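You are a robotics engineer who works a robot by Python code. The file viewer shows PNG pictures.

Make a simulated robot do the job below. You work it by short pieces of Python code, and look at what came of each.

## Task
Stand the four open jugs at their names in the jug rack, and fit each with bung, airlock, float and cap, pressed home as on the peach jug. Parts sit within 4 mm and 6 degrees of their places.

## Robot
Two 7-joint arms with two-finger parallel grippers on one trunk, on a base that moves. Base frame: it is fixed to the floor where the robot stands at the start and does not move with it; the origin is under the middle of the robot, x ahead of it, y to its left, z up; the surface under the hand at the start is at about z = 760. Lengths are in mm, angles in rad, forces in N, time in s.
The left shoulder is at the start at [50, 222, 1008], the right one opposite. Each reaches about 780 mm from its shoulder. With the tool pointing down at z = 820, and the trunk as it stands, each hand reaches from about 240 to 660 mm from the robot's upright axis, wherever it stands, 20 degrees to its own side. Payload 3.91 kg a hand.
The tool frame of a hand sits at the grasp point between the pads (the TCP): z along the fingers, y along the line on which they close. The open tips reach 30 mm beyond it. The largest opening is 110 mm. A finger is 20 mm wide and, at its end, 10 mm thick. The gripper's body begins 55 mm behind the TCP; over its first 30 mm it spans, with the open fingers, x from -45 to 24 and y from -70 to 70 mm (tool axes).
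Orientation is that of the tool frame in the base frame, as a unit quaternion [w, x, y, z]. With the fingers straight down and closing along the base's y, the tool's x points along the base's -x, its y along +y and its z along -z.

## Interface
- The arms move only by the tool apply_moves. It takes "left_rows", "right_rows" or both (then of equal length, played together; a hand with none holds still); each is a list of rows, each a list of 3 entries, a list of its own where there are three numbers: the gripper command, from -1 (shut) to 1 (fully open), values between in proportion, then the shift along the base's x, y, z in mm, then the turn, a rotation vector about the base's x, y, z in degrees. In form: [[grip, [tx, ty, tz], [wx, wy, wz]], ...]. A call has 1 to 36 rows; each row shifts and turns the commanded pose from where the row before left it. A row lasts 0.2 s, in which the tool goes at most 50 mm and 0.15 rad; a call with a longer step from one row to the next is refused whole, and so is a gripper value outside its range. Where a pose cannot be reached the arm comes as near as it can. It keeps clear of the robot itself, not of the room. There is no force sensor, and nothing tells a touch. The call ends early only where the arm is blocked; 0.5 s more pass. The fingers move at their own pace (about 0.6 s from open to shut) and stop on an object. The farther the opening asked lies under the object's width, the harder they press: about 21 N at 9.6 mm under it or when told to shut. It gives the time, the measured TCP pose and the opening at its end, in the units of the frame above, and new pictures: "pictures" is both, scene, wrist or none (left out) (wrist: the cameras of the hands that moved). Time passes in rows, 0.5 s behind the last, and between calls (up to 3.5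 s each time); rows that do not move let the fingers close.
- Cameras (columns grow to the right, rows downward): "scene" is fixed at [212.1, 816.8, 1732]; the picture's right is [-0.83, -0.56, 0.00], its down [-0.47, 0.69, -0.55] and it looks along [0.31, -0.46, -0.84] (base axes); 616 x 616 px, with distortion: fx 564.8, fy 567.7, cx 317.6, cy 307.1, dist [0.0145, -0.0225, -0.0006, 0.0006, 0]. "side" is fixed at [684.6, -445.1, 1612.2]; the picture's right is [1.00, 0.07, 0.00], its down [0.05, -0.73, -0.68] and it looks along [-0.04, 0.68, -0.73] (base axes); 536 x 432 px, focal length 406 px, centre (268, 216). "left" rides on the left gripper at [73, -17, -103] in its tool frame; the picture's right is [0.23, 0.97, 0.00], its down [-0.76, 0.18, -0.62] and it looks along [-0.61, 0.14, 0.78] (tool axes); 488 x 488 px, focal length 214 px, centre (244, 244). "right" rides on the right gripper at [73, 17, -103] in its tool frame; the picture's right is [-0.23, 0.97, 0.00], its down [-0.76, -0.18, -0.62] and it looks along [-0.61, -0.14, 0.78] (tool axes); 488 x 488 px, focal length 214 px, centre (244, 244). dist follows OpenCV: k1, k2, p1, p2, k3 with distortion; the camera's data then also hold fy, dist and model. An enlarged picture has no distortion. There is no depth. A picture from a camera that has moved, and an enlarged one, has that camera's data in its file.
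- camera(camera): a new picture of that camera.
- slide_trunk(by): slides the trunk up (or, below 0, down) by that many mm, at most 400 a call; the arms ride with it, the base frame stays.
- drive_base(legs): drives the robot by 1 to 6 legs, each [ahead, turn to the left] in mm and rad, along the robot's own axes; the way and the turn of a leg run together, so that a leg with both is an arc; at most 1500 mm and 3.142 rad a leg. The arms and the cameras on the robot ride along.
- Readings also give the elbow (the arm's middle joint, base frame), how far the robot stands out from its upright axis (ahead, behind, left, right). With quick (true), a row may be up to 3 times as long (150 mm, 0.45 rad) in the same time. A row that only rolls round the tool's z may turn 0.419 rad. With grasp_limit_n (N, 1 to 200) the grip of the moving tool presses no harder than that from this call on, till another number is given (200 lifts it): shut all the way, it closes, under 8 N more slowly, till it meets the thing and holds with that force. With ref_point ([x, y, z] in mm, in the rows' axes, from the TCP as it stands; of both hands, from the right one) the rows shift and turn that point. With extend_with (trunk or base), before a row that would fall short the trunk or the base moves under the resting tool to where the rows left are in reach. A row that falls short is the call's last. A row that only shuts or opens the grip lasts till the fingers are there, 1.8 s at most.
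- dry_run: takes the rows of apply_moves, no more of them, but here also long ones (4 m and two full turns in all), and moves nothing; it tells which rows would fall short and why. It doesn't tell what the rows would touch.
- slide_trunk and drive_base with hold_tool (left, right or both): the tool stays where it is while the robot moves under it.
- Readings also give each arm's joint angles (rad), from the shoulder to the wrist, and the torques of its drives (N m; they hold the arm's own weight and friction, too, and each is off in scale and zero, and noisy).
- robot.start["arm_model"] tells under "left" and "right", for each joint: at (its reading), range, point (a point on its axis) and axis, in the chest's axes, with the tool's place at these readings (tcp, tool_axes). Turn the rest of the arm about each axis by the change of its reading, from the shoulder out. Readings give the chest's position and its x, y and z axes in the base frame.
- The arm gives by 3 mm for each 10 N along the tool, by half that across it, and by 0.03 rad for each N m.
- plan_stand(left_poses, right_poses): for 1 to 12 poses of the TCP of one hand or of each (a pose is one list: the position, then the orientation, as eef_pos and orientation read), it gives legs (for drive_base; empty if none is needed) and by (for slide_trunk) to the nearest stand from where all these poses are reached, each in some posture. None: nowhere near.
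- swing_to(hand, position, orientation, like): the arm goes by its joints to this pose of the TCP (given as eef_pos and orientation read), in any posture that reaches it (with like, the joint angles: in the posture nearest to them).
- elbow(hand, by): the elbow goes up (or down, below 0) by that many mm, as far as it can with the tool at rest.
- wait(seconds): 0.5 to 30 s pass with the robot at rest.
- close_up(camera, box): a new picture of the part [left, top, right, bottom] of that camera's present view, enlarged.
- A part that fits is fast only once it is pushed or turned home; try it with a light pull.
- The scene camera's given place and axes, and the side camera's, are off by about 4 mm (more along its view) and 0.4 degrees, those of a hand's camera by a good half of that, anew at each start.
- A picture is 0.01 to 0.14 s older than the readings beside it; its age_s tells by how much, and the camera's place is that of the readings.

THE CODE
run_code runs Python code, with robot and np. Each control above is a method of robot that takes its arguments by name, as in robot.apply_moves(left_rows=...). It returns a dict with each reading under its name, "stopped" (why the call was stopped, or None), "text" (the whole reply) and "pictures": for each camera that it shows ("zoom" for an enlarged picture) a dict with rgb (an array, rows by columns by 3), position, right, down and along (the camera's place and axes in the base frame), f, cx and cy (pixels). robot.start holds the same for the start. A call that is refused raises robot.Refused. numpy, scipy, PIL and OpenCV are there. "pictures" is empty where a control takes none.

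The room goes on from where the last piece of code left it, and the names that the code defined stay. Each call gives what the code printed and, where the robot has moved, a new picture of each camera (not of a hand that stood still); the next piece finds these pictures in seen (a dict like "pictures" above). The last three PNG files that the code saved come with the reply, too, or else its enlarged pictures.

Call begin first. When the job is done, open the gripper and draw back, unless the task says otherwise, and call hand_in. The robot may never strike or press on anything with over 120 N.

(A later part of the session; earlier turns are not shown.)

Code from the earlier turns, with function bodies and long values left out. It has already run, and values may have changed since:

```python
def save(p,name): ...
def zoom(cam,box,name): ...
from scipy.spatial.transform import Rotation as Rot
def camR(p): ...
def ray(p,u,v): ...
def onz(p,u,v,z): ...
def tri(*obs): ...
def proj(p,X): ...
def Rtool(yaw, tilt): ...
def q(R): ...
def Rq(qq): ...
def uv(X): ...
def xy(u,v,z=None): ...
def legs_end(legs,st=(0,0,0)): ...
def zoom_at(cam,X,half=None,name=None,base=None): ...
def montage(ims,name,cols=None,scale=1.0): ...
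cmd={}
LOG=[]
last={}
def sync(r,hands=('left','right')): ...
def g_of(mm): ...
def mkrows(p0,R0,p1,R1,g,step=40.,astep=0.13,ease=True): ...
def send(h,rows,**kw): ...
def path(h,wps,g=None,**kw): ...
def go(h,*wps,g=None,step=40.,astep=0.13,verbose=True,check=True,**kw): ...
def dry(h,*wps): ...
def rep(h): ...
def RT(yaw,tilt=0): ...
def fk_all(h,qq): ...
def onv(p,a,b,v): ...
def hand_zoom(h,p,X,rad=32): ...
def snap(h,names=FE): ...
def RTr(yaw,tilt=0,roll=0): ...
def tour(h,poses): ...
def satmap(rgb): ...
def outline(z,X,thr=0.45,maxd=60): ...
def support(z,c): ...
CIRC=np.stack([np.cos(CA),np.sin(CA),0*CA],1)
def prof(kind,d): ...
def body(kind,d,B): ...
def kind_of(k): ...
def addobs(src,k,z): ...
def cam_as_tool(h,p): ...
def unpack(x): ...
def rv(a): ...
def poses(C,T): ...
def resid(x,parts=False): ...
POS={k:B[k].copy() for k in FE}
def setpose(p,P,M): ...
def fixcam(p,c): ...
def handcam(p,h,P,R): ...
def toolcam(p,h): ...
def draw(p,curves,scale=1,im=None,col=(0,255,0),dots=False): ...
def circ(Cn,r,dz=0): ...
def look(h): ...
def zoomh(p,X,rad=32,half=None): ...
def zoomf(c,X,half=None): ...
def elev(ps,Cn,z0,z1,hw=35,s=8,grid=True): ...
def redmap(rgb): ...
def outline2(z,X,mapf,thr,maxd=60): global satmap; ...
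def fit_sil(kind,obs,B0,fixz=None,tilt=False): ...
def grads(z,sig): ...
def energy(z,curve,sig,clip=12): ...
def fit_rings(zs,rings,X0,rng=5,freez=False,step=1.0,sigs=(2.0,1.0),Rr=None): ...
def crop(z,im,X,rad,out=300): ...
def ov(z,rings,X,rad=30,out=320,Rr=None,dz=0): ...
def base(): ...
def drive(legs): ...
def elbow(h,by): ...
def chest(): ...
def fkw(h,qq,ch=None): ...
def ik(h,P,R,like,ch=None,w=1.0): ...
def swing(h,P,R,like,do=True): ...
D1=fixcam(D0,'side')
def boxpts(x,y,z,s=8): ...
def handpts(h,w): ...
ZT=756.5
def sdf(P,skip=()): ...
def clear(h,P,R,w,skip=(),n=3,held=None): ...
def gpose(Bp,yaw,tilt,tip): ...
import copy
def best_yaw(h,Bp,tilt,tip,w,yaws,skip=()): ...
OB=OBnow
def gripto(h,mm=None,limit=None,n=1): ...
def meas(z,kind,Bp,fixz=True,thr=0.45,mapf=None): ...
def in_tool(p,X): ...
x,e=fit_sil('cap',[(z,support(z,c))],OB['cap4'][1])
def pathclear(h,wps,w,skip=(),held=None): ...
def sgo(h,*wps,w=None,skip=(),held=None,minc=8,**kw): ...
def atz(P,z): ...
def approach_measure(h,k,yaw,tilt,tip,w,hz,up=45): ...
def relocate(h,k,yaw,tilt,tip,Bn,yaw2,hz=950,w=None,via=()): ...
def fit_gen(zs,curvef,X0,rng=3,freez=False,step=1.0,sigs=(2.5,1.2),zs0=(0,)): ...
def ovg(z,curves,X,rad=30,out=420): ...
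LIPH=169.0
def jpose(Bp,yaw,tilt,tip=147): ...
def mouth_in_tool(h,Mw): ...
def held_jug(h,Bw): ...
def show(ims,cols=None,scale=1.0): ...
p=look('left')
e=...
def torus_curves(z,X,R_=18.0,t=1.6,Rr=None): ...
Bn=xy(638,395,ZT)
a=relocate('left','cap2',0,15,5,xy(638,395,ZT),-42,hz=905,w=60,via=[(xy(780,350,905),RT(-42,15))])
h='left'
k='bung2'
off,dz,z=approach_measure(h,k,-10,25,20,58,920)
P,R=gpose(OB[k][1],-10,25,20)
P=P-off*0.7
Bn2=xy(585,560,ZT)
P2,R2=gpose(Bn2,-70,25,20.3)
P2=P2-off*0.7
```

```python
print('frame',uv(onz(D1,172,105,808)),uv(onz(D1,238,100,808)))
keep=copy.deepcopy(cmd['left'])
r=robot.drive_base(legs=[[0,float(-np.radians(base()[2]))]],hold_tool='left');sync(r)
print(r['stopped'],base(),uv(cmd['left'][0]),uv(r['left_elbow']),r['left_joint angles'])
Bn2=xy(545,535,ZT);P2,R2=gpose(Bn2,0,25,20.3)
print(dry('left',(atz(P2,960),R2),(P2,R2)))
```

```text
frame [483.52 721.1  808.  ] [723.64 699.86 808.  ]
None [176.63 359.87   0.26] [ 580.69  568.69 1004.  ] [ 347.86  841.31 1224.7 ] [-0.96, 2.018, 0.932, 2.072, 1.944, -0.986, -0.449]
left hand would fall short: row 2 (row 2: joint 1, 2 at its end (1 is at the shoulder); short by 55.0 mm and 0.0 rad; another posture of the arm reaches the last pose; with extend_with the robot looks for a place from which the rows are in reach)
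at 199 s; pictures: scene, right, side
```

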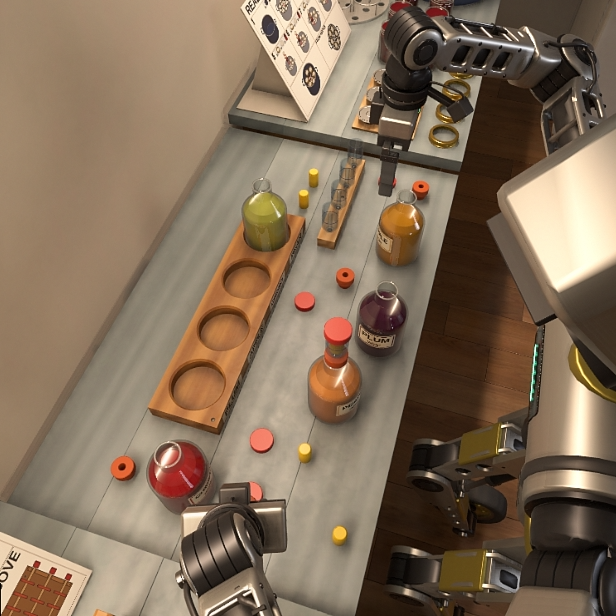

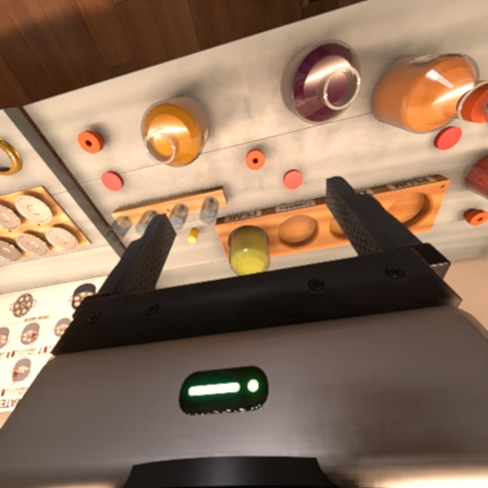

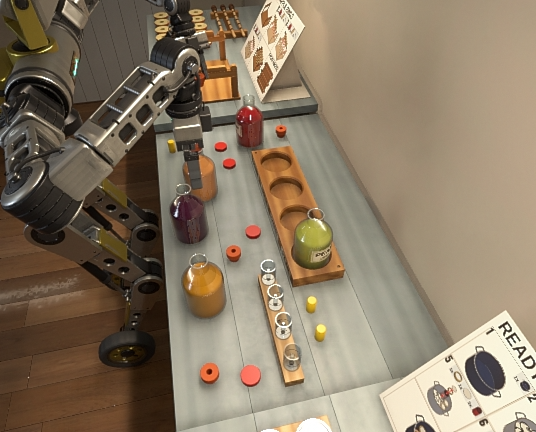

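```python
go('left',(xy(560,580,1100),RT(-20,25)))
qn=np.array(last['left_joint angles']);like=qn.copy();like[0]+=np.pi;like[1]=np.pi-like[1];like[2]-=np.pi;print(like)
swing('left',xy(560,580,1100),RT(-20,25),like,do=False)
```

```text
left cmd [ 560.  580. 1100.] err [ 0.66 -0.23  1.9 ] rot [0.11, -0.18, -0.24] open 36.8 elbow [ 313.56  837.63 1281.3 ] chestz 1152.6 q [-0.51, 2.05, 0.86, 2.26, 1.79, -1.18, 0.7]
[ 2.63  1.09 -2.28  2.26  1.79 -1.18  0.7 ]
ik [ 2.63  1.09 -2.28  2.26  1.79 -1.17  0.7 ] 0.0
   tcp [ 560.  581. 1101.] elbow [ 311.  839. 1278.]
   tcp [ 552.  661. 1109.] elbow [ 235.  866. 1243.]
   tcp [ 550.  660. 1095.] elbow [ 226.  879. 1180.]
   tcp [ 557.  602. 1089.] elbow [ 273.  876. 1154.]
   tcp [ 557.  555. 1091.] elbow [ 321.  862. 1195.]
   tcp [ 560.  580. 1100.] elbow [ 312.  839. 1278.]
at 201 s; pictures: scene, left, side
```

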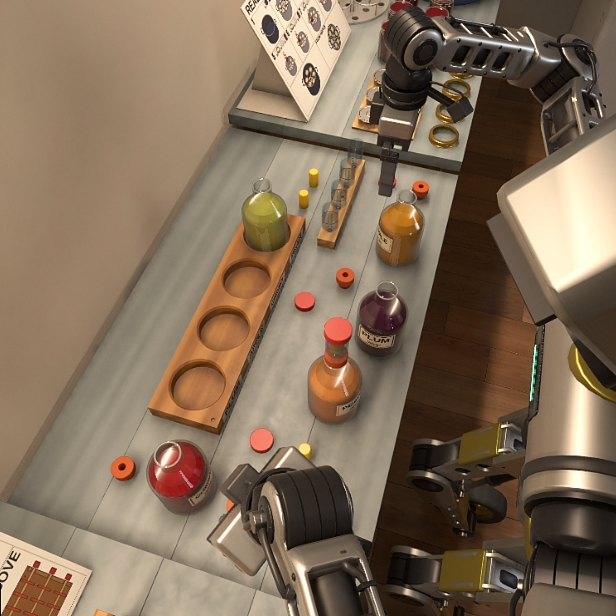

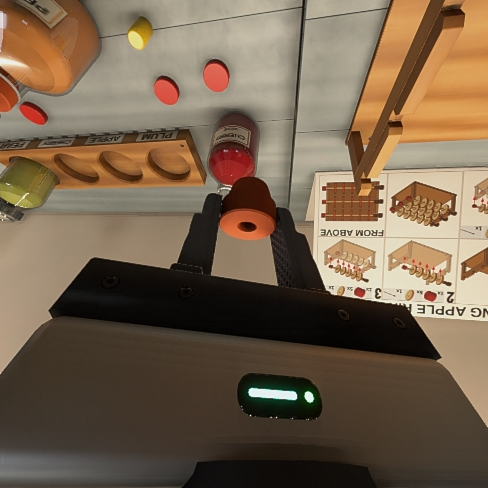

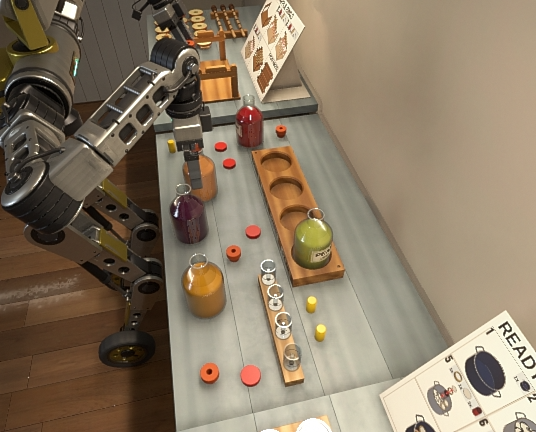

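```python
swing('left',xy(560,580,1100),RT(-20,25),[2.3,1.15,-2.0,2.26,1.79,-1.3,0.7])
P2,R2=gpose(Bn2,0,25,20.0)
sgo('left',(atz(P2,960),R2),(P2+[0,0,20],R2),skip=['bung2'],w=58)
p=look('left');off2=p['tcp']-cmd['left'][0];print(off,off2)
go('left',(P2-off2*0.7+[0,0,0.8],R2),step=6)
gripto('left',58);go('left',(P2+[0,0,50],R2),step=20);OB['bung2'][1]=Bn2.copy()
p=look('left');z=zoomh(p,Bn2+[0,0,16],rad=42);x,e=meas(z,'bung',Bn2,False);print(uv(x),e)
show([z],scale=0.7)
```

```text
ik [ 2.36  1.16 -1.97  2.26  1.72 -1.31  0.73] 0.0
   tcp [ 560.  581. 1101.] elbow [ 311.  839. 1278.]
   tcp [ 552.  662. 1111.] elbow [ 239.  864. 1247.]
   tcp [ 546.  674. 1097.] elbow [ 223.  878. 1189.]
   tcp [ 554.  631. 1088.] elbow [ 260.  878. 1154.]
   tcp [ 558.  583. 1091.] elbow [ 311.  867. 1175.]
   tcp [ 560.  580. 1100.] elbow [ 327.  848. 1243.]
Traceback (most recent call last):
  File "code53", line 2, in <module>
    swing('left',xy(560,580,1100),RT(-20,25),[2.3,1.15,-2.0,2.26,1.79,-1.3,0.7])
    ~~~~~^^^^^^^^^^^^^^^^^^^^^^^^^^^^^^^^^^^^^^^^^^^^^^^^^^^^^^^^^^^^^^^^^^^^^^^
  File "code32", line 17, in swing
    r=robot.swing_to(hand=h,position=[float(x) for x in P],orientation=q(R),like=[float(x) for x in qq]);last.update(r)
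Refused: it found no way there; nothing moved
at 201 s; pictures: scene, side
```

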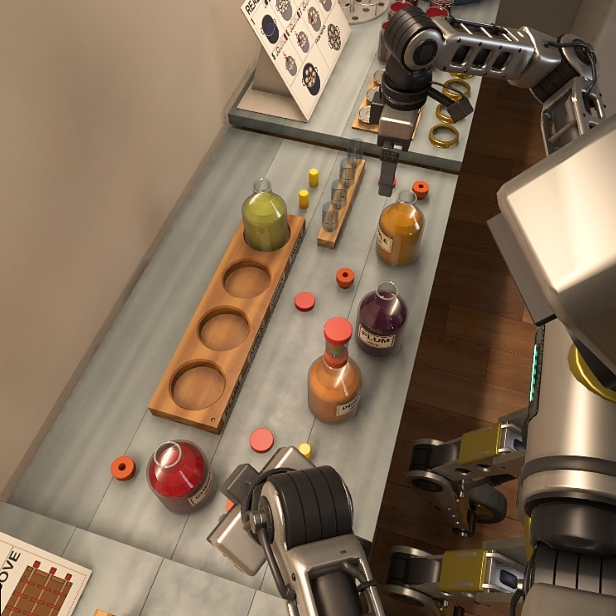

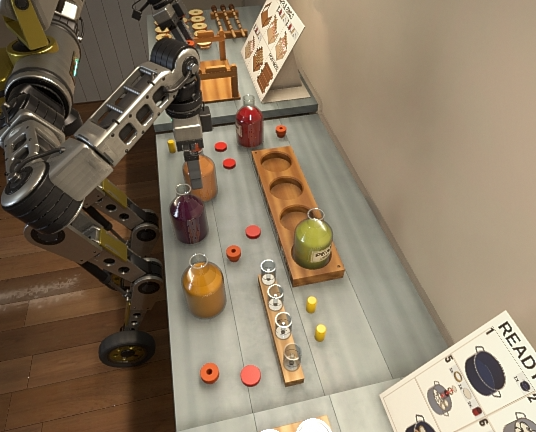

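```python
def swing_q(h,qq):
    t,M,J=fkw(h,qq);R=Rot.from_matrix(M)
    r=robot.swing_to(hand=h,position=[float(x) for x in t],orientation=q(R),like=[float(x) for x in qq]);last.update(r)
    print(r['stopped'],uv(r[h+'_eef_pos']),r[h+'_joint angles'],uv(r[h+'_elbow']))
    if r['stopped']: sync(r,[h]);raise RuntimeError(r['stopped'])
    cmd[h]=[t,R]
q0=np.array(last['left_joint angles']);q1=np.array([2.36,1.16,-1.97,2.26,1.72,-1.31,0.73])
for a in np.linspace(0,1,7)[1:]:
    qq=q0+(q1-q0)*a;print('want',qq);swing_q('left',qq)
```

```text
want [-0.03  1.9   0.39  2.26  1.78 -1.2   0.7 ]
None [ 554.54  652.38 1111.4 ] [-0.052, 1.894, 0.417, 2.262, 1.777, -1.211, 0.705] [ 247.36  861.87 1253.7 ]
want [ 0.45  1.75 -0.08  2.26  1.77 -1.22  0.71]
None [ 546.75  677.38 1101.4 ] [0.469, 1.737, -0.11, 2.267, 1.752, -1.223, 0.714] [ 221.53  876.2  1206.8 ]
want [ 0.93  1.6  -0.55  2.26  1.76 -1.24  0.71]
None [ 551.56  656.96 1093.4 ] [0.632, 1.604, -0.25, 2.251, 1.77, -1.248, 0.714] [ 236.84  879.02 1166.8 ]
want [ 1.4   1.46 -1.03  2.26  1.74 -1.27  0.72]
None [ 558.51  612.24 1085.6 ] [1.129, 1.442, -0.771, 2.269, 1.707, -1.271, 0.721] [ 277.92  873.81 1150.1 ]
want [ 1.88  1.31 -1.5   2.26  1.73 -1.29  0.72]
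None [ 560.61  579.27 1098.  ] [1.841, 1.304, -1.445, 2.248, 1.737, -1.306, 0.719] [ 318.92  859.83 1187.1 ]
want [ 2.36  1.16 -1.97  2.26  1.72 -1.31  0.73]
None [ 561.35  579.98 1102.  ] [2.281, 1.175, -1.89, 2.264, 1.698, -1.335, 0.733] [ 331.4   848.36 1236.8 ]
at 211 s; pictures: scene, side
```

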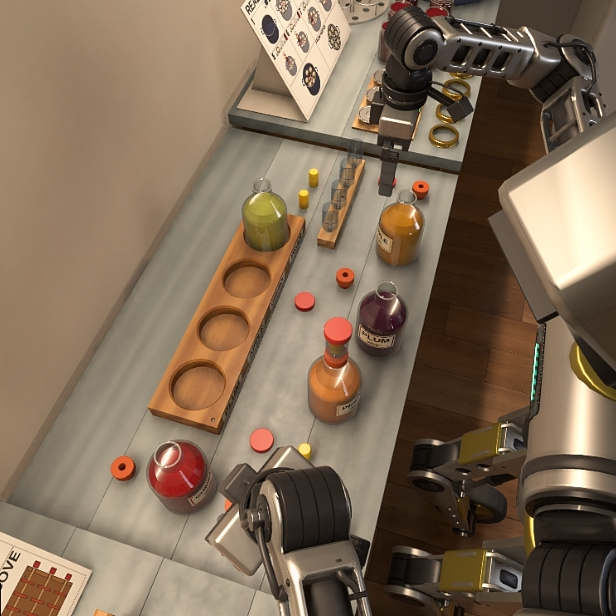

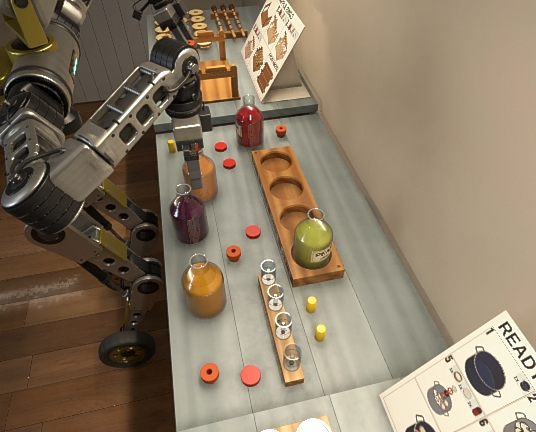

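```python
P2,R2=gpose(Bn2,0,25,20.0)
sgo('left',(atz(P2,930),R2),skip=['bung2'],w=58)
assert last['left_elbow'][2]>1050
sgo('left',(P2+[0,0,20],R2),skip=['bung2'],w=58)
p=look('left');off2=p['tcp']-cmd['left'][0];print(off,off2)
go('left',(P2-off2*0.7+[0,0,0.8],R2),step=6)
gripto('left',58);go('left',(P2+[0,0,50],R2),step=20);OB['bung2'][1]=Bn2.copy()
p=look('left');z=zoomh(p,Bn2+[0,0,16],rad=42);x,e=meas(z,'bung',Bn2,False);print(uv(x),e)
show([z],scale=0.7)
```

```text
clear [('tabL', 112), ('fl1', 121), ('cherry', 131)]
left cmd [534.43 535.   930.  ] err [ 1.17 -0.98  0.9 ] rot [-0.11, 0.23, -0.27] open 36.8 elbow [ 419.4  803.5 1203.9] chestz 1159.5 q [1.85, 0.9, -2.13, 2.44, 0.96, -1.23, 1.67]
clear [('tabL', 45), ('fl1', 54), ('cap1', 56)]
left cmd [534.43 535.   823.69] err [-0.08 -0.6   0.31] rot [-0.1, 0.12, -0.27] open 36.8 elbow [ 438.03  785.84 1131.9 ] chestz 1160.0 q [1.49, 0.82, -2.18, 2.26, 0.58, -1.16, 1.78]
[-1.28  0.07 -0.19] [ 0.27 -0.47  0.23]
left cmd [534.35 535.37 804.33] err [ 0.77 -1.21  1.07] rot [-0.11, 0.23, -0.27] open 36.8 elbow [ 442.02  788.27 1120.2 ] chestz 1160.0 q [1.44, 0.81, -2.19, 2.22, 0.54, -1.14, 1.79]
left cmd [534.43 535.   853.69] err [ 0.47  0.17 -0.29] rot [-0.11, 0.23, -0.27] open 57.9 elbow [ 432.23  794.53 1148.  ] chestz 1154.1 q [1.59, 0.86, -2.16, 2.34, 0.69, -1.19, 1.74]
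[543.61 535.44 757.56] 0.32041513049880554
at 217 s; pictures: scene, left, side, v19.png
```

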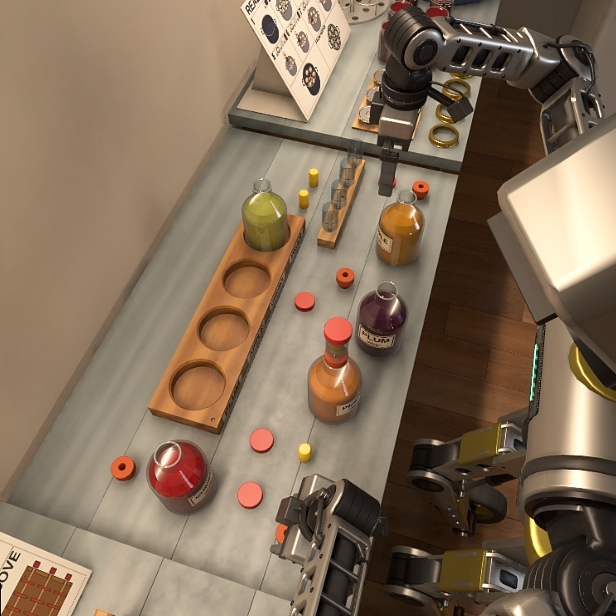

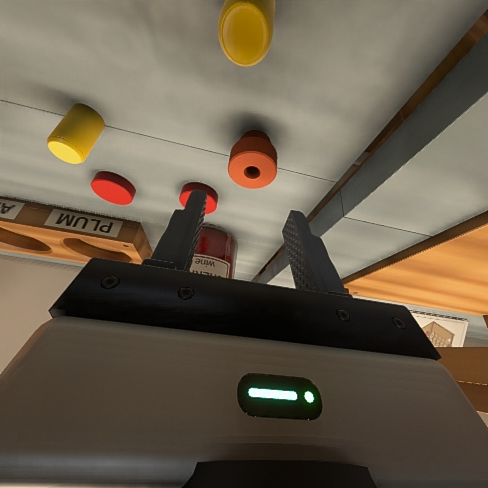

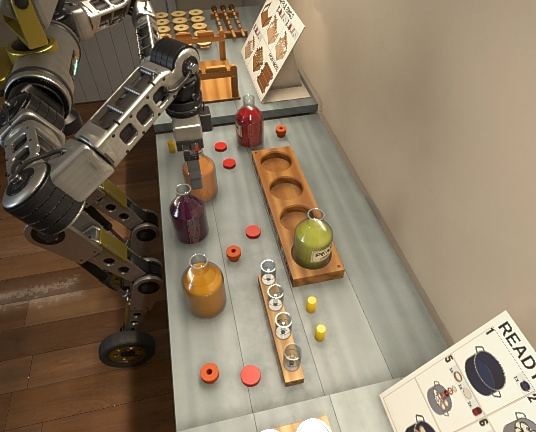

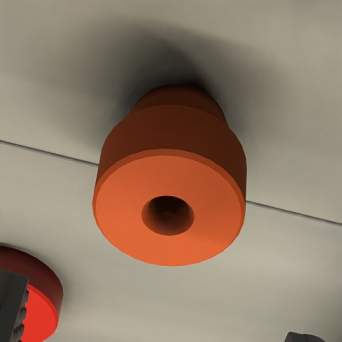

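```python
OB['bung2'][1]=np.r_[x[:2],ZT]
sgo('left',(xy(540,540,1000),RT(0,15)),(xy(540,620,1120),RT(0,5)))
drive([[0,-np.pi/2],[228,0],[0,np.pi/2]])
b=base();drive([[0,-np.radians(b[2])],[238-b[0],0]])
```

```text
clear [('bung2', 49), ('tabL', 65), ('fl1', 76)]
left cmd [ 540.  620. 1120.] err [-0.6  -1.88  0.9 ] rot [-0.39, -0.04, -0.19] open 57.9 elbow [ 349.65  838.98 1243.7 ] chestz 1155.2 q [2.24, 1.11, -1.79, 2.06, 1.94, -1.71, 0.94]
stopped: None base [185.16 134.92   1.81]
stopped: None base [240.6  132.51   0.26]
at 230 s; pictures: scene, right, left, side
```

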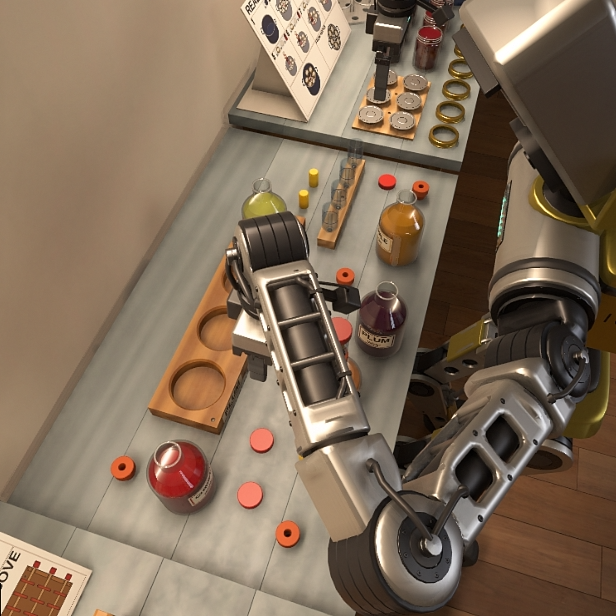

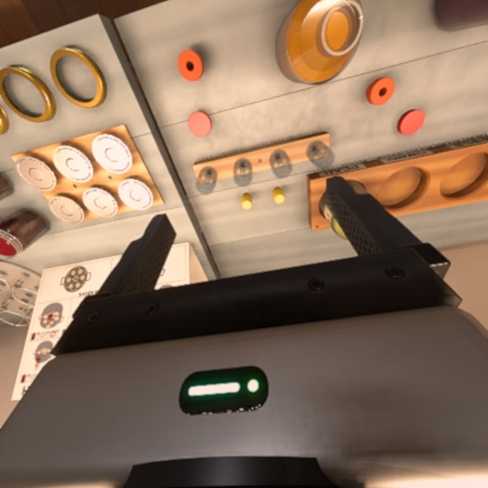

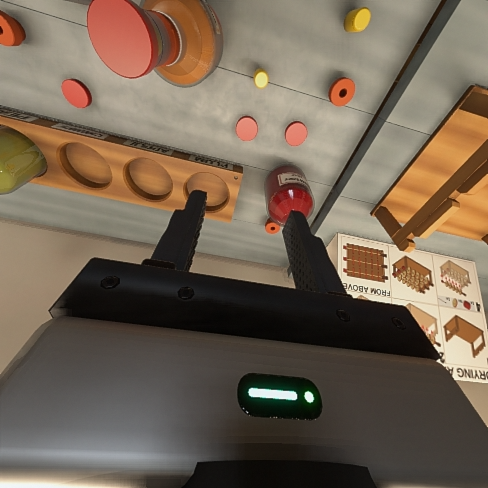

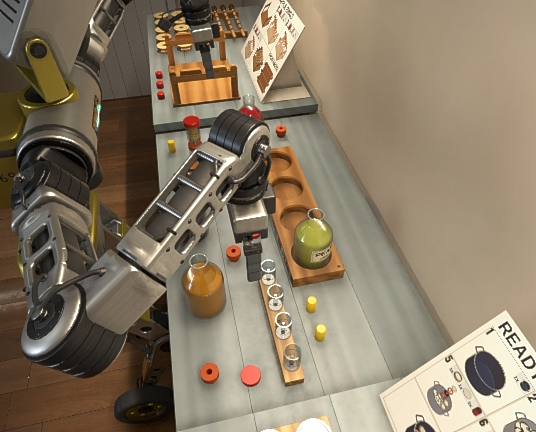

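```python
def armclear(h):
    J=fkw(h,last[h+'_joint angles'])[2];a=np.linspace(0,1,15)[:,None]
    P=np.r_[J[1]+(J[3]-J[1])*a,J[3]+(J[5]-J[3])*a]
    k,dv=min(sdf(P).items(),key=lambda t:t[1]);return k,round(float(dv-62))
def rep(h):
    r=last;print(h,'cmd',uv(cmd[h][0]).round(1),'err',uv(LOG[-1][2]).round(1),'open',r[h+'_opening'],'elbow',uv(r[h+'_elbow']).round(),'arm',armclear(h),'q',np.round(r[h+'_joint angles'],2).tolist())
HOLE=[(52.3,0),(48.4,-4),(48.4,-26)]
def fit_rings(zs,rings,X0,rng=5,freez=False,step=1.0,sigs=(2.5,1.2),zs0=(0,)):
    cs=[CIRC*r+[0,0,dz] for r,dz in rings]
    return fit_gen(zs,lambda z,X:[c+X for c in cs],X0,rng,freez,step,sigs,zs0)
def survey_hole(h,name,yaw,tilt,via=()):
    Hh=np.r_[POS[name+'hole'][:2],766.8];P2,R2=jpose(Hh,yaw,tilt)
    for w in [*via,(P2+[0,0,60],R2)]: sgo(h,w)
    p=look(h);z=zoomh(p,POS[name+'hole'],rad=62)
    X,e=fit_rings([z],HOLE,POS[name+'hole'],rng=4,freez=False);off=p['tcp']-cmd[h][0]
    print('hole',uv(X),round(e,2),'map',uv(POS[name+'hole']),'off',uv(off))
    return np.r_[X[:2],766.8]-off*0.7,ov(z,HOLE,X,rad=62,out=450)
def survey_jug(h,k,yaw,tilt,via=(),hz=1000):
    P,R=jpose(OB[k][1],yaw,tilt)
    for w in [*via,(atz(P,hz),R),(P+[0,0,45],R)]: sgo(h,w,g=g_of(68),w=68,skip=[k])
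    p=look(h);M=OB[k][1]+[0,0,LIPH];z=zoomh(p,M);off=p['tcp']-cmd[h][0]
    X,e=fit_gen([z],torus_curves,M,rng=4);X,e=fit_gen([z],torus_curves,X,rng=0,freez=True)
    print('mouth',uv(X),round(e,2),'map',uv(M),'off',uv(off))
    return np.r_[X[:2],ZT]-off*0.7,ovg(z,torus_curves(z,X),X,out=450)
Hc,i1=survey_hole('left','cherry',-20,0,via=[(xy(740,400,1060),RT(0,0)),(xy(770,300,1010),RT(-10,0))])
Jc,i2=survey_jug('left','cherry',0,0,via=[(xy(770,341,1000),RT(-10,0))])
show([i1,i2])
```

```text
clear [('peach', 99), ('cherry', 115), ('posterL', 197)]
left cmd [ 740.  400. 1060.] err [-2.7  1.2  1.5] open 57.9 elbow [ 494.  555. 1239.] arm ('peach', 199) q [1.97, 0.8, -1.86, 1.47, 1.84, -1.6, 0.64]
clear [('cherry', 115), ('peach', 123), ('wall', 164)]
left cmd [ 770.  300. 1010.] err [-2.8 -1.3  2.9] open 57.9 elbow [ 546.  483. 1222.] arm ('peach', 168) q [1.84, 0.51, -1.85, 1.33, 1.83, -1.49, 0.6]
clear [('pear', 74), ('peach', 125), ('wall', 147)]
left cmd [ 778.1   90.4 1003.8] err [-3.7  0.4  4.1] open 57.9 elbow [ 578.  303. 1204.] arm ('peach', 111) q [1.74, -0.12, -1.78, 0.8, 1.85, -1.53, 0.54]
hole [778.54  88.67 792.87] 0.52 map [778.07  90.44 792.87] off [-1.91  0.46  3.1 ]
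clear [('pear', 83), ('peach', 118), ('wall', 148)]
left cmd [ 770.  341. 1000.] err [-1.7 -0.5  1.5] open 68.2 elbow [ 538.  511. 1214.] arm ('peach', 177) q [1.82, 0.61, -1.86, 1.36, 1.8, -1.47, 0.52]
clear [('posterL', 86), ('peach', 121), ('wall', 168)]
left cmd [ 729.4  510.3 1000. ] err [-0.7 -1.3  1.6] open 68.2 elbow [ 453.  598. 1202.] arm ('posterL', 130) q [1.9, 1.02, -1.94, 1.44, 1.75, -1.51, 0.38]
clear [('posterL', 86), ('tabL', 166), ('rack', 166)]
left cmd [729.4 510.3 978.5] err [-2.3  0.3  2.2] open 68.2 elbow [ 456.  598. 1196.] arm ('posterL', 121) q [1.86, 1.02, -1.94, 1.45, 1.73, -1.47, 0.39]
mouth [726.63 507.53 929.61] 0.6 map [729.39 510.33 925.5 ] off [-1.98  0.07  2.24]
at 240 s; pictures: scene, left, side, v20.png
```

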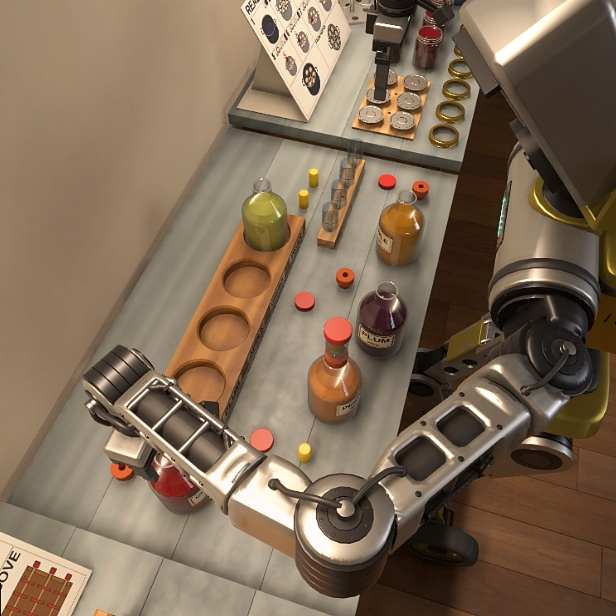

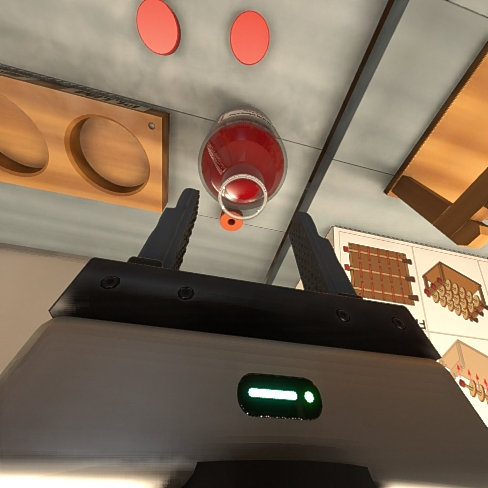

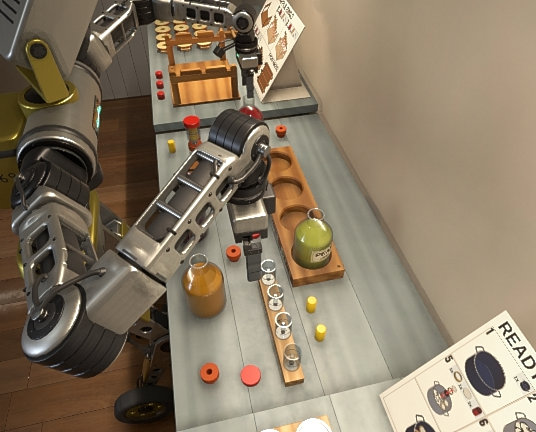

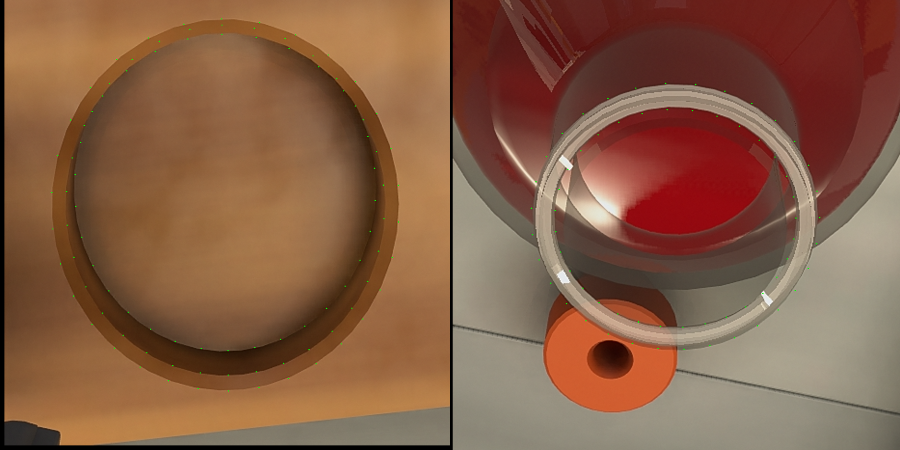

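```python
def toz(z,X,zz):
    o=z['position'];return o+(X-o)*(zz-o[2])/(X[2]-o[2])
def fit_mouth(z,M):
    X,e=fit_gen([z],torus_curves,M,rng=4);X,e=fit_gen([z],torus_curves,X,rng=0,freez=True)
    return toz(z,X,M[2]),X,e
NS={'left':1,'right':1};NUDGE=[True]
_send=send
def send(h,rows,**kw):
    r=_send(h,rows,**kw)
    if NUDGE[0]:
        NS[h]+=1;a=max(1/NS[h],0.2);cmd[h][0]=cmd[h][0]+a*LOG[-1][2];cmd[h][1]=rv(a*0.6*LOG[-1][3])*cmd[h][1]
    return r
def sync(r,hands=('left','right')):
    for h in hands: cmd[h]=[np.array(r[h+'_eef_pos'],float),Rq(r[h+'_orientation'])];NS[h]=1
    last.update(r)
cmd['left'][0]=cmd['left'][0]+np.mean([l[2] for l in LOG[-6:]],0)*6/7;NS['left']=6
def survey_jug(h,k,yaw,tilt,via=(),hz=1000):
    P,R=jpose(OB[k][1],yaw,tilt)
    for w in [*via,(atz(P,hz),R),(P+[0,0,45],R)]: sgo(h,w,g=g_of(68),w=68,skip=[k])
    p=look(h);M=OB[k][1]+[0,0,LIPH];z=zoomh(p,M);off=p['tcp']-cmd[h][0]
    X,Xf,e=fit_mouth(z,M)
    print('mouth',uv(X),uv(Xf),round(e,2),'map',uv(M),'off',uv(off))
    return np.r_[X[:2],ZT]-off*0.7,ovg(z,torus_curves(z,Xf),Xf,out=450)
def carry_jug(h,k,J,yaw,tilt,Hc,yaw2,via):
    P,R=jpose(J,yaw,tilt);go(h,(P,R),step=15,verbose=False)
    o=gripto(h);print('opening',o);assert 36<o<40
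    hj=held_jug(h,J)
    go(h,(P+[0,0,20],R),step=7,verbose=False)
    P2,R2=jpose(Hc,yaw2,tilt)
    wps=[(P+[0,0,via[0][2]-ZT],R)]+[(jpose(xy(u,v,zb),yw,tilt)) for u,v,zb,yw in via]+[(P2+[0,0,via[-1][2]-766.8],R2)]
    sgo(h,*wps,skip=[k],held=hj,step=22,astep=0.08,minc=10)
    go(h,(P2+[0,0,36],R2),step=15)
    p=look(h);Bw=p['tcp']+(Hc-P2);Hh=np.r_[POS[k+'hole'][:2],766.8]
    zs=[zoomf('side',Hh+[0,0,60]),zoomf('scene',Hh+[0,0,60]),zoomh(p,Hh+[0,0,40],rad=70)]
    show([draw(z,[circ(Bw,46),circ(Hh,52,26)],scale=1.2,dots=True) for z in zs])
    return P2,R2
def set_jug(h,k,P2,R2):
    go(h,(P2+[0,0,6],R2),step=10,verbose=False);NUDGE[0]=False;go(h,(P2+[0,0,-0.5],R2),step=3)
    gripto(h,66);NUDGE[0]=True
    go(h,(P2+[0,0,45],R2),step=20,verbose=False)
    Hh=np.r_[POS[k+'hole'][:2],766.8];p=look(h);M=Hh+[0,0,LIPH];z=zoomh(p,M);X,Xf,e=fit_mouth(z,M);print(k,'mouth',uv(X),uv(Xf),round(e,2))
    OB[k][1]=np.r_[X[:2],766.8]
    return ovg(z,torus_curves(z,Xf),Xf,out=450)
Hc=xy(778.5,88.9,766.8)
Jc,i2=survey_jug('left','cherry',0,0,hz=980)
P2,R2=carry_jug('left','cherry',Jc,0,0,Hc,-20,[(729,500,820,0),(775,341,820,-10)])
```

```text
clear [('posterL', 86), ('tabL', 167), ('rack', 167)]
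left cmd [729.7 510.2 980. ] err [ 1.4 -0.7 -0.1] open 68.2 elbow [ 457.  598. 1195.] arm ('posterL', 120) q [1.86, 1.01, -1.94, 1.43, 1.73, -1.47, 0.38]
clear [('posterL', 86), ('tabL', 166), ('rack', 166)]
left cmd [729.6 510.2 978.3] err [ 1.2 -0.6 -0.8] open 68.2 elbow [ 457.  598. 1195.] arm ('posterL', 120) q [1.85, 1.01, -1.94, 1.43, 1.73, -1.46, 0.38]
mouth [728.45 507.96 925.5 ] [726.29 507.45 929.98] 0.63 map [729.39 510.33 925.5 ] off [ 0.49 -0.05  0.56]
opening 38.8
clear [('rack', 27), ('pear', 30), ('cap1', 43)]
left cmd [778.6  89.1 996.8] err [ 0.7  1.2 -1.2] open 38.8 elbow [ 579.  300. 1196.] arm ('peach', 105) q [1.72, -0.12, -1.78, 0.78, 1.83, -1.52, 0.53]
left cmd [778.6  88.9 979.8] err [ 0.3 -0.1  0.2] open 38.8 elbow [ 577.  300. 1188.] arm ('peach', 100) q [1.71, -0.13, -1.82, 0.79, 1.86, -1.48, 0.53]
at 251 s; pictures: scene, left, side, v21.png
```

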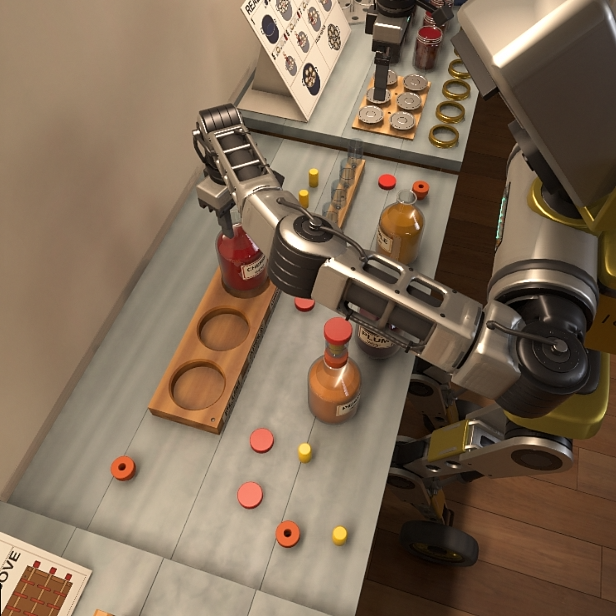

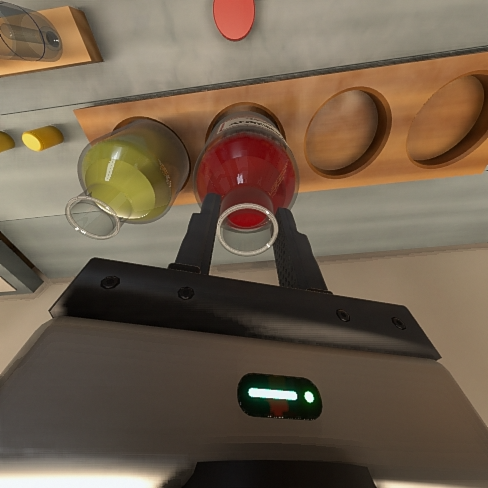

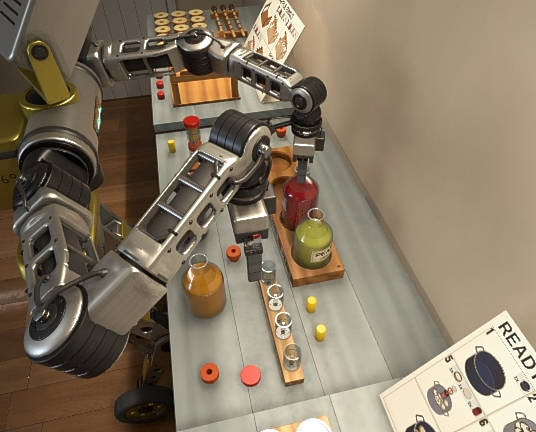

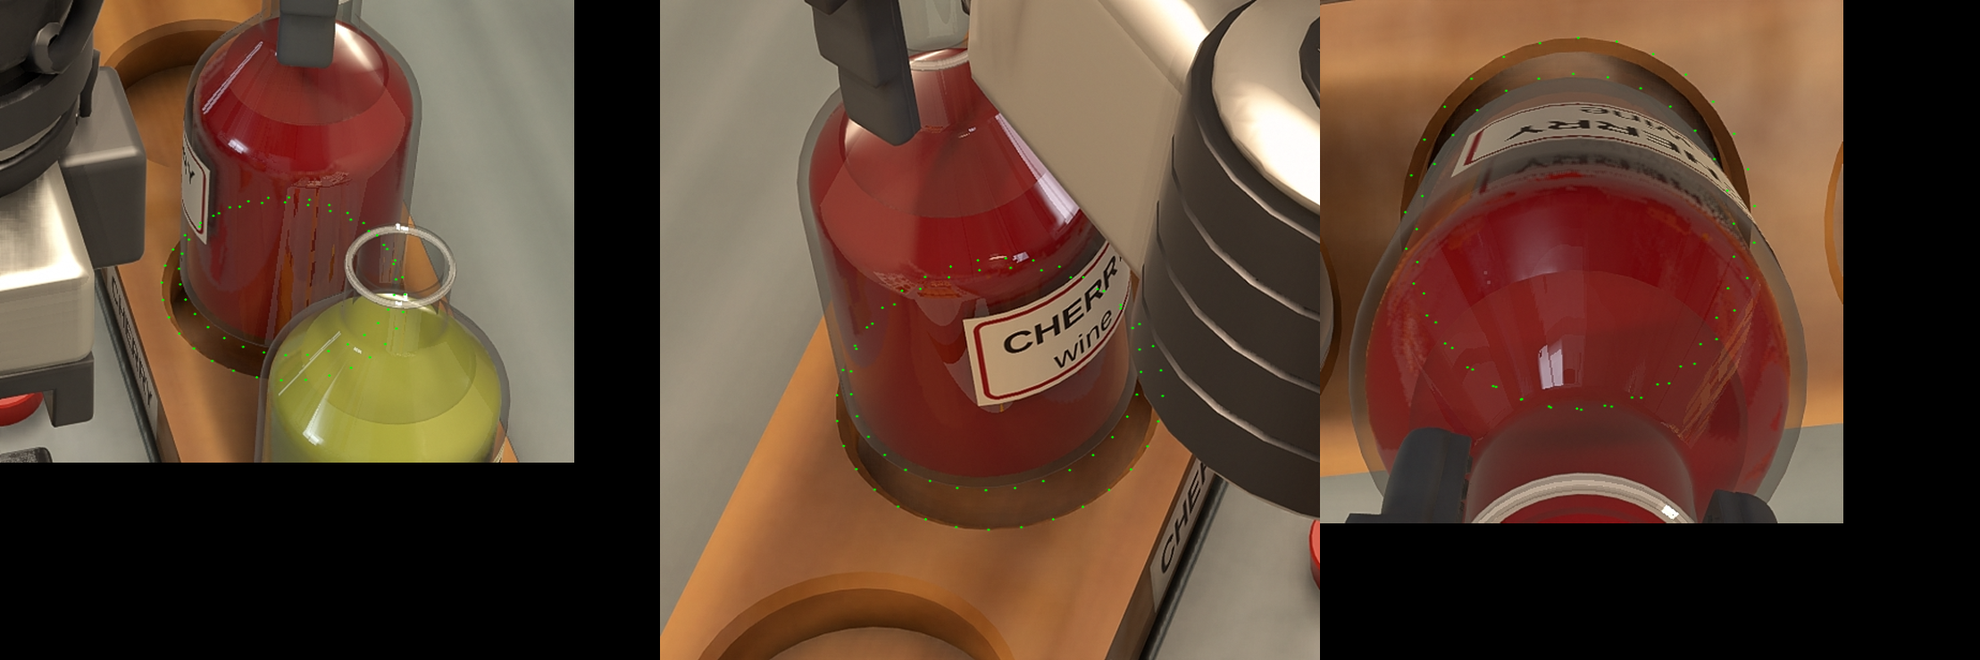

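```python
i0=set_jug('left','cherry',P2,R2)
def survey_hole(h,name,yaw,tilt,via=()):
    Hh=np.r_[POS[name+'hole'][:2],766.8];P2,R2=jpose(Hh,yaw,tilt)
    for w in [*via,(P2+[0,0,60],R2)]: sgo(h,w)
    p=look(h);z=zoomh(p,POS[name+'hole'],rad=62)
    X,e=fit_rings([z],HOLE,POS[name+'hole'],rng=4,freez=False);off=p['tcp']-cmd[h][0]
    print('hole',uv(X),round(e,2),'map',uv(POS[name+'hole']),'off',uv(off))
    return np.r_[X[:2],766.8]-off*0.7,ov(z,HOLE,X,rad=62,out=450)
Hp,i1=survey_hole('left','plum',0,0,via=[(atz(cmd['left'][0],1005),cmd['left'][1])])
for yw in [0,-20,20]:
    P,R=jpose(OB['plum'][1],yw,0)
    wps=[(xy(690,220,1005),R),(xy(600,135,1005),R),(atz(P,1005),R),(P,R)]
    print(yw,pathclear('left',wps,68,skip=['plum']),dry('left',*wps)[:200])
show([i0,i1])
```

```text
left cmd [778.5  88.9 943.3] err [-0.5 -1.2  2.2] open 38.8 elbow [ 580.  296. 1167.] arm ('peach', 86) q [1.64, -0.13, -1.83, 0.78, 1.81, -1.44, 0.53]
cherry mouth [778.14  87.37 935.8 ] [778.28  87.35 935.51] 0.5
clear [('cherry', 31), ('pear', 66), ('wall', 146)]
left cmd [ 779.    88.9 1005. ] err [ 0.7  0.3 -0.2] open 65.9 elbow [ 578.  294. 1204.] arm ('peach', 111) q [1.75, -0.14, -1.82, 0.75, 1.89, -1.52, 0.51]
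clear [('cherry', 37), ('pear', 83), ('peach', 132)]
left cmd [ 779.9  341.2 1003.5] err [ 0.5  0.7 -1.5] open 65.9 elbow [ 541.  502. 1217.] arm ('wall', 174) q [1.83, 0.58, -1.9, 1.29, 1.84, -1.46, 0.66]
hole [779.28 340.24 792.89] 0.59 map [779.82 341.09 792.89] off [-0.27  0.22 -0.71]
0 [('peach', 58), ('cherry', 104), ('apple', 137)] every row is in reach
-20 [('peach', 66), ('cherry', 115), ('apple', 137)] every row is in reach
20 [('peach', 43), ('cherry', 98), ('apple', 136)] every row is in reach
at 259 s; pictures: scene, left, side, v22.png
```

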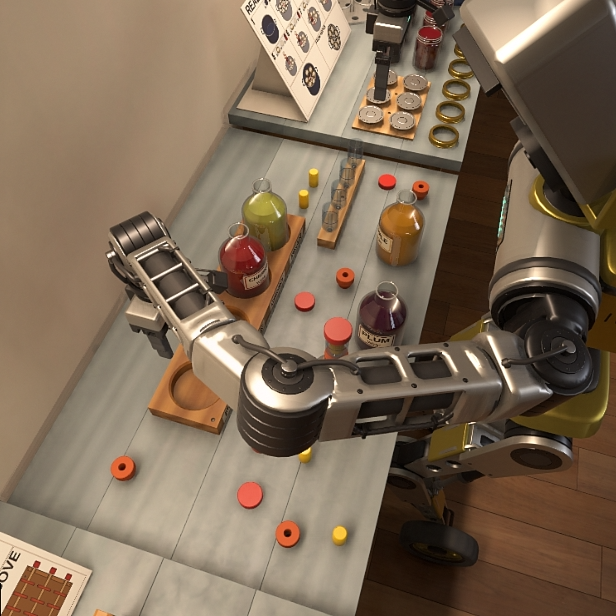

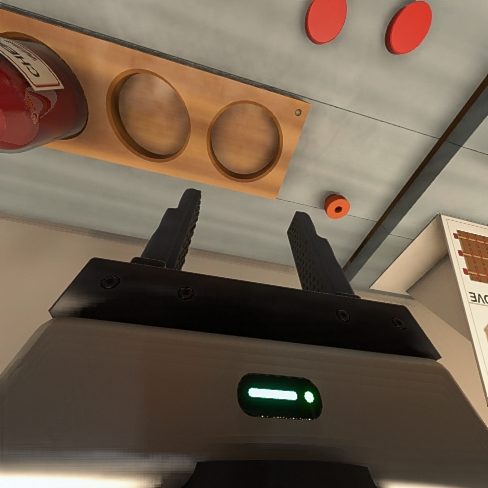

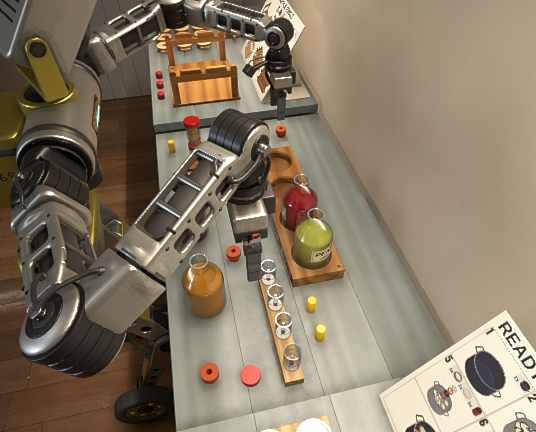

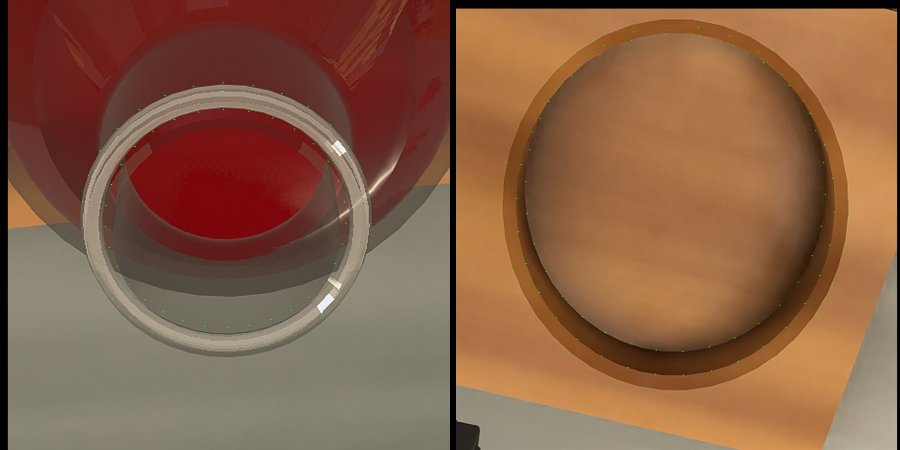

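```python
R=RT(-25,0)
Jp,i2=survey_jug('left','plum',-25,0,via=[(xy(700,220,1010),R),(xy(600,135,1010),R)],hz=1005)
show([i2])
```

```text
clear [('peach', 87), ('cherry', 113), ('wall', 170)]
left cmd [ 700.1  220.3 1010.1] err [0.7 1.5 0.7] open 68.1 elbow [ 553.  466. 1232.] arm ('peach', 151) q [1.87, 0.45, -1.83, 1.61, 1.83, -1.44, 0.67]
clear [('peach', 81), ('cherry', 115), ('rack', 187)]
left cmd [ 600.1  135.1 1010.1] err [0.5 0.3 0.6] open 68.1 elbow [ 564.  417. 1255.] arm ('peach', 145) q [1.92, 0.27, -1.79, 1.85, 1.87, -1.37, 1.08]
clear [('peach', 69), ('cherry', 168), ('apple', 168)]
left cmd [ 487.8  133.3 1004.9] err [ 1.3  0.6 -0.3] open 68.1 elbow [ 558.  401. 1274.] arm ('peach', 145) q [1.98, 0.22, -1.74, 2.21, 1.85, -1.28, 1.47]
clear [('peach', 66), ('apple', 159), ('bung3', 193)]
left cmd [487.6 133.1 978.8] err [ 0.2 -0.1  1.7] open 68.1 elbow [ 568.  396. 1261.] arm ('peach', 124) q [1.93, 0.2, -1.8, 2.21, 1.77, -1.24, 1.5]
mouth [488.29 131.95 925.5 ] [487.85 132.04 926.39] 0.51 map [487.59 133.14 925.5 ] off [0.05 0.34 0.62]
at 263 s; pictures: scene, left, side, v23.png
```

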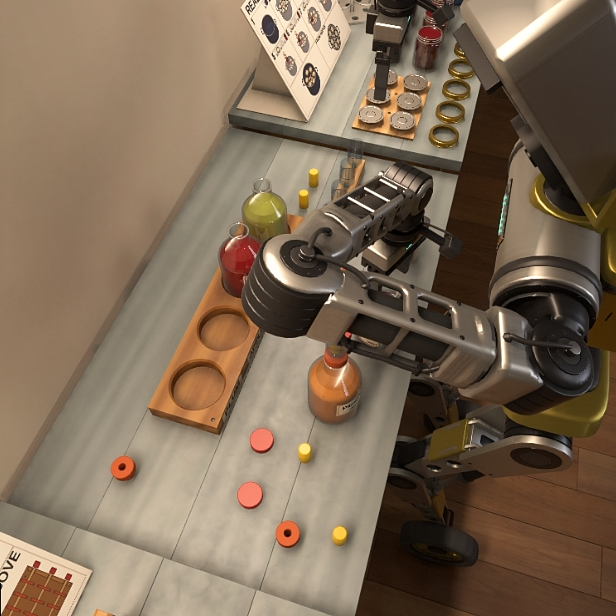

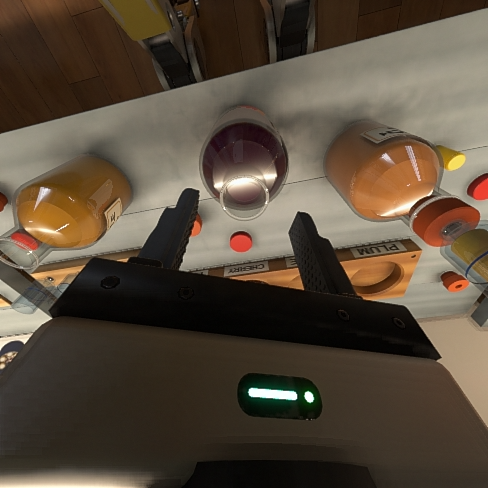

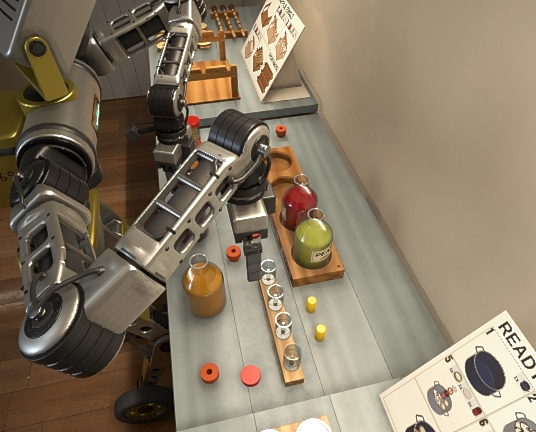

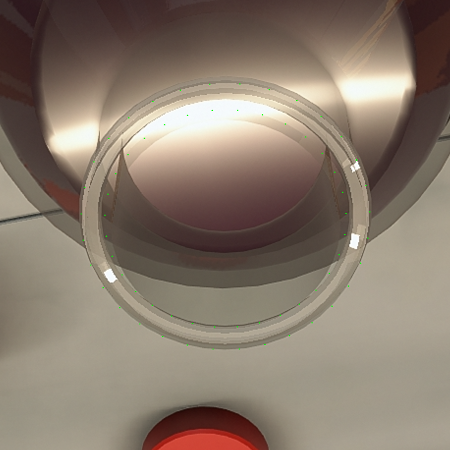

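```python
P2,R2=carry_jug('left','plum',Jp,-25,0,Hp,-10,[(600,140,822,-25),(700,225,822,-20)])
```

```text
opening 38.2
clear [('rack', 29), ('cap3', 53), ('peach', 57)]
left cmd [779.1 339.9 999.4] err [-1.8 -1.1 -0.4] open 38.2 elbow [ 540.  503. 1216.] arm ('wall', 174) q [1.82, 0.58, -1.88, 1.3, 1.82, -1.46, 0.5]
left cmd [779.6 340.1 980.3] err [ 0.7  0.2 -0.2] open 38.2 elbow [ 544.  505. 1206.] arm ('peach', 172) q [1.78, 0.58, -1.89, 1.3, 1.79, -1.43, 0.5]
at 274 s; pictures: scene, left, side, v24.png
```

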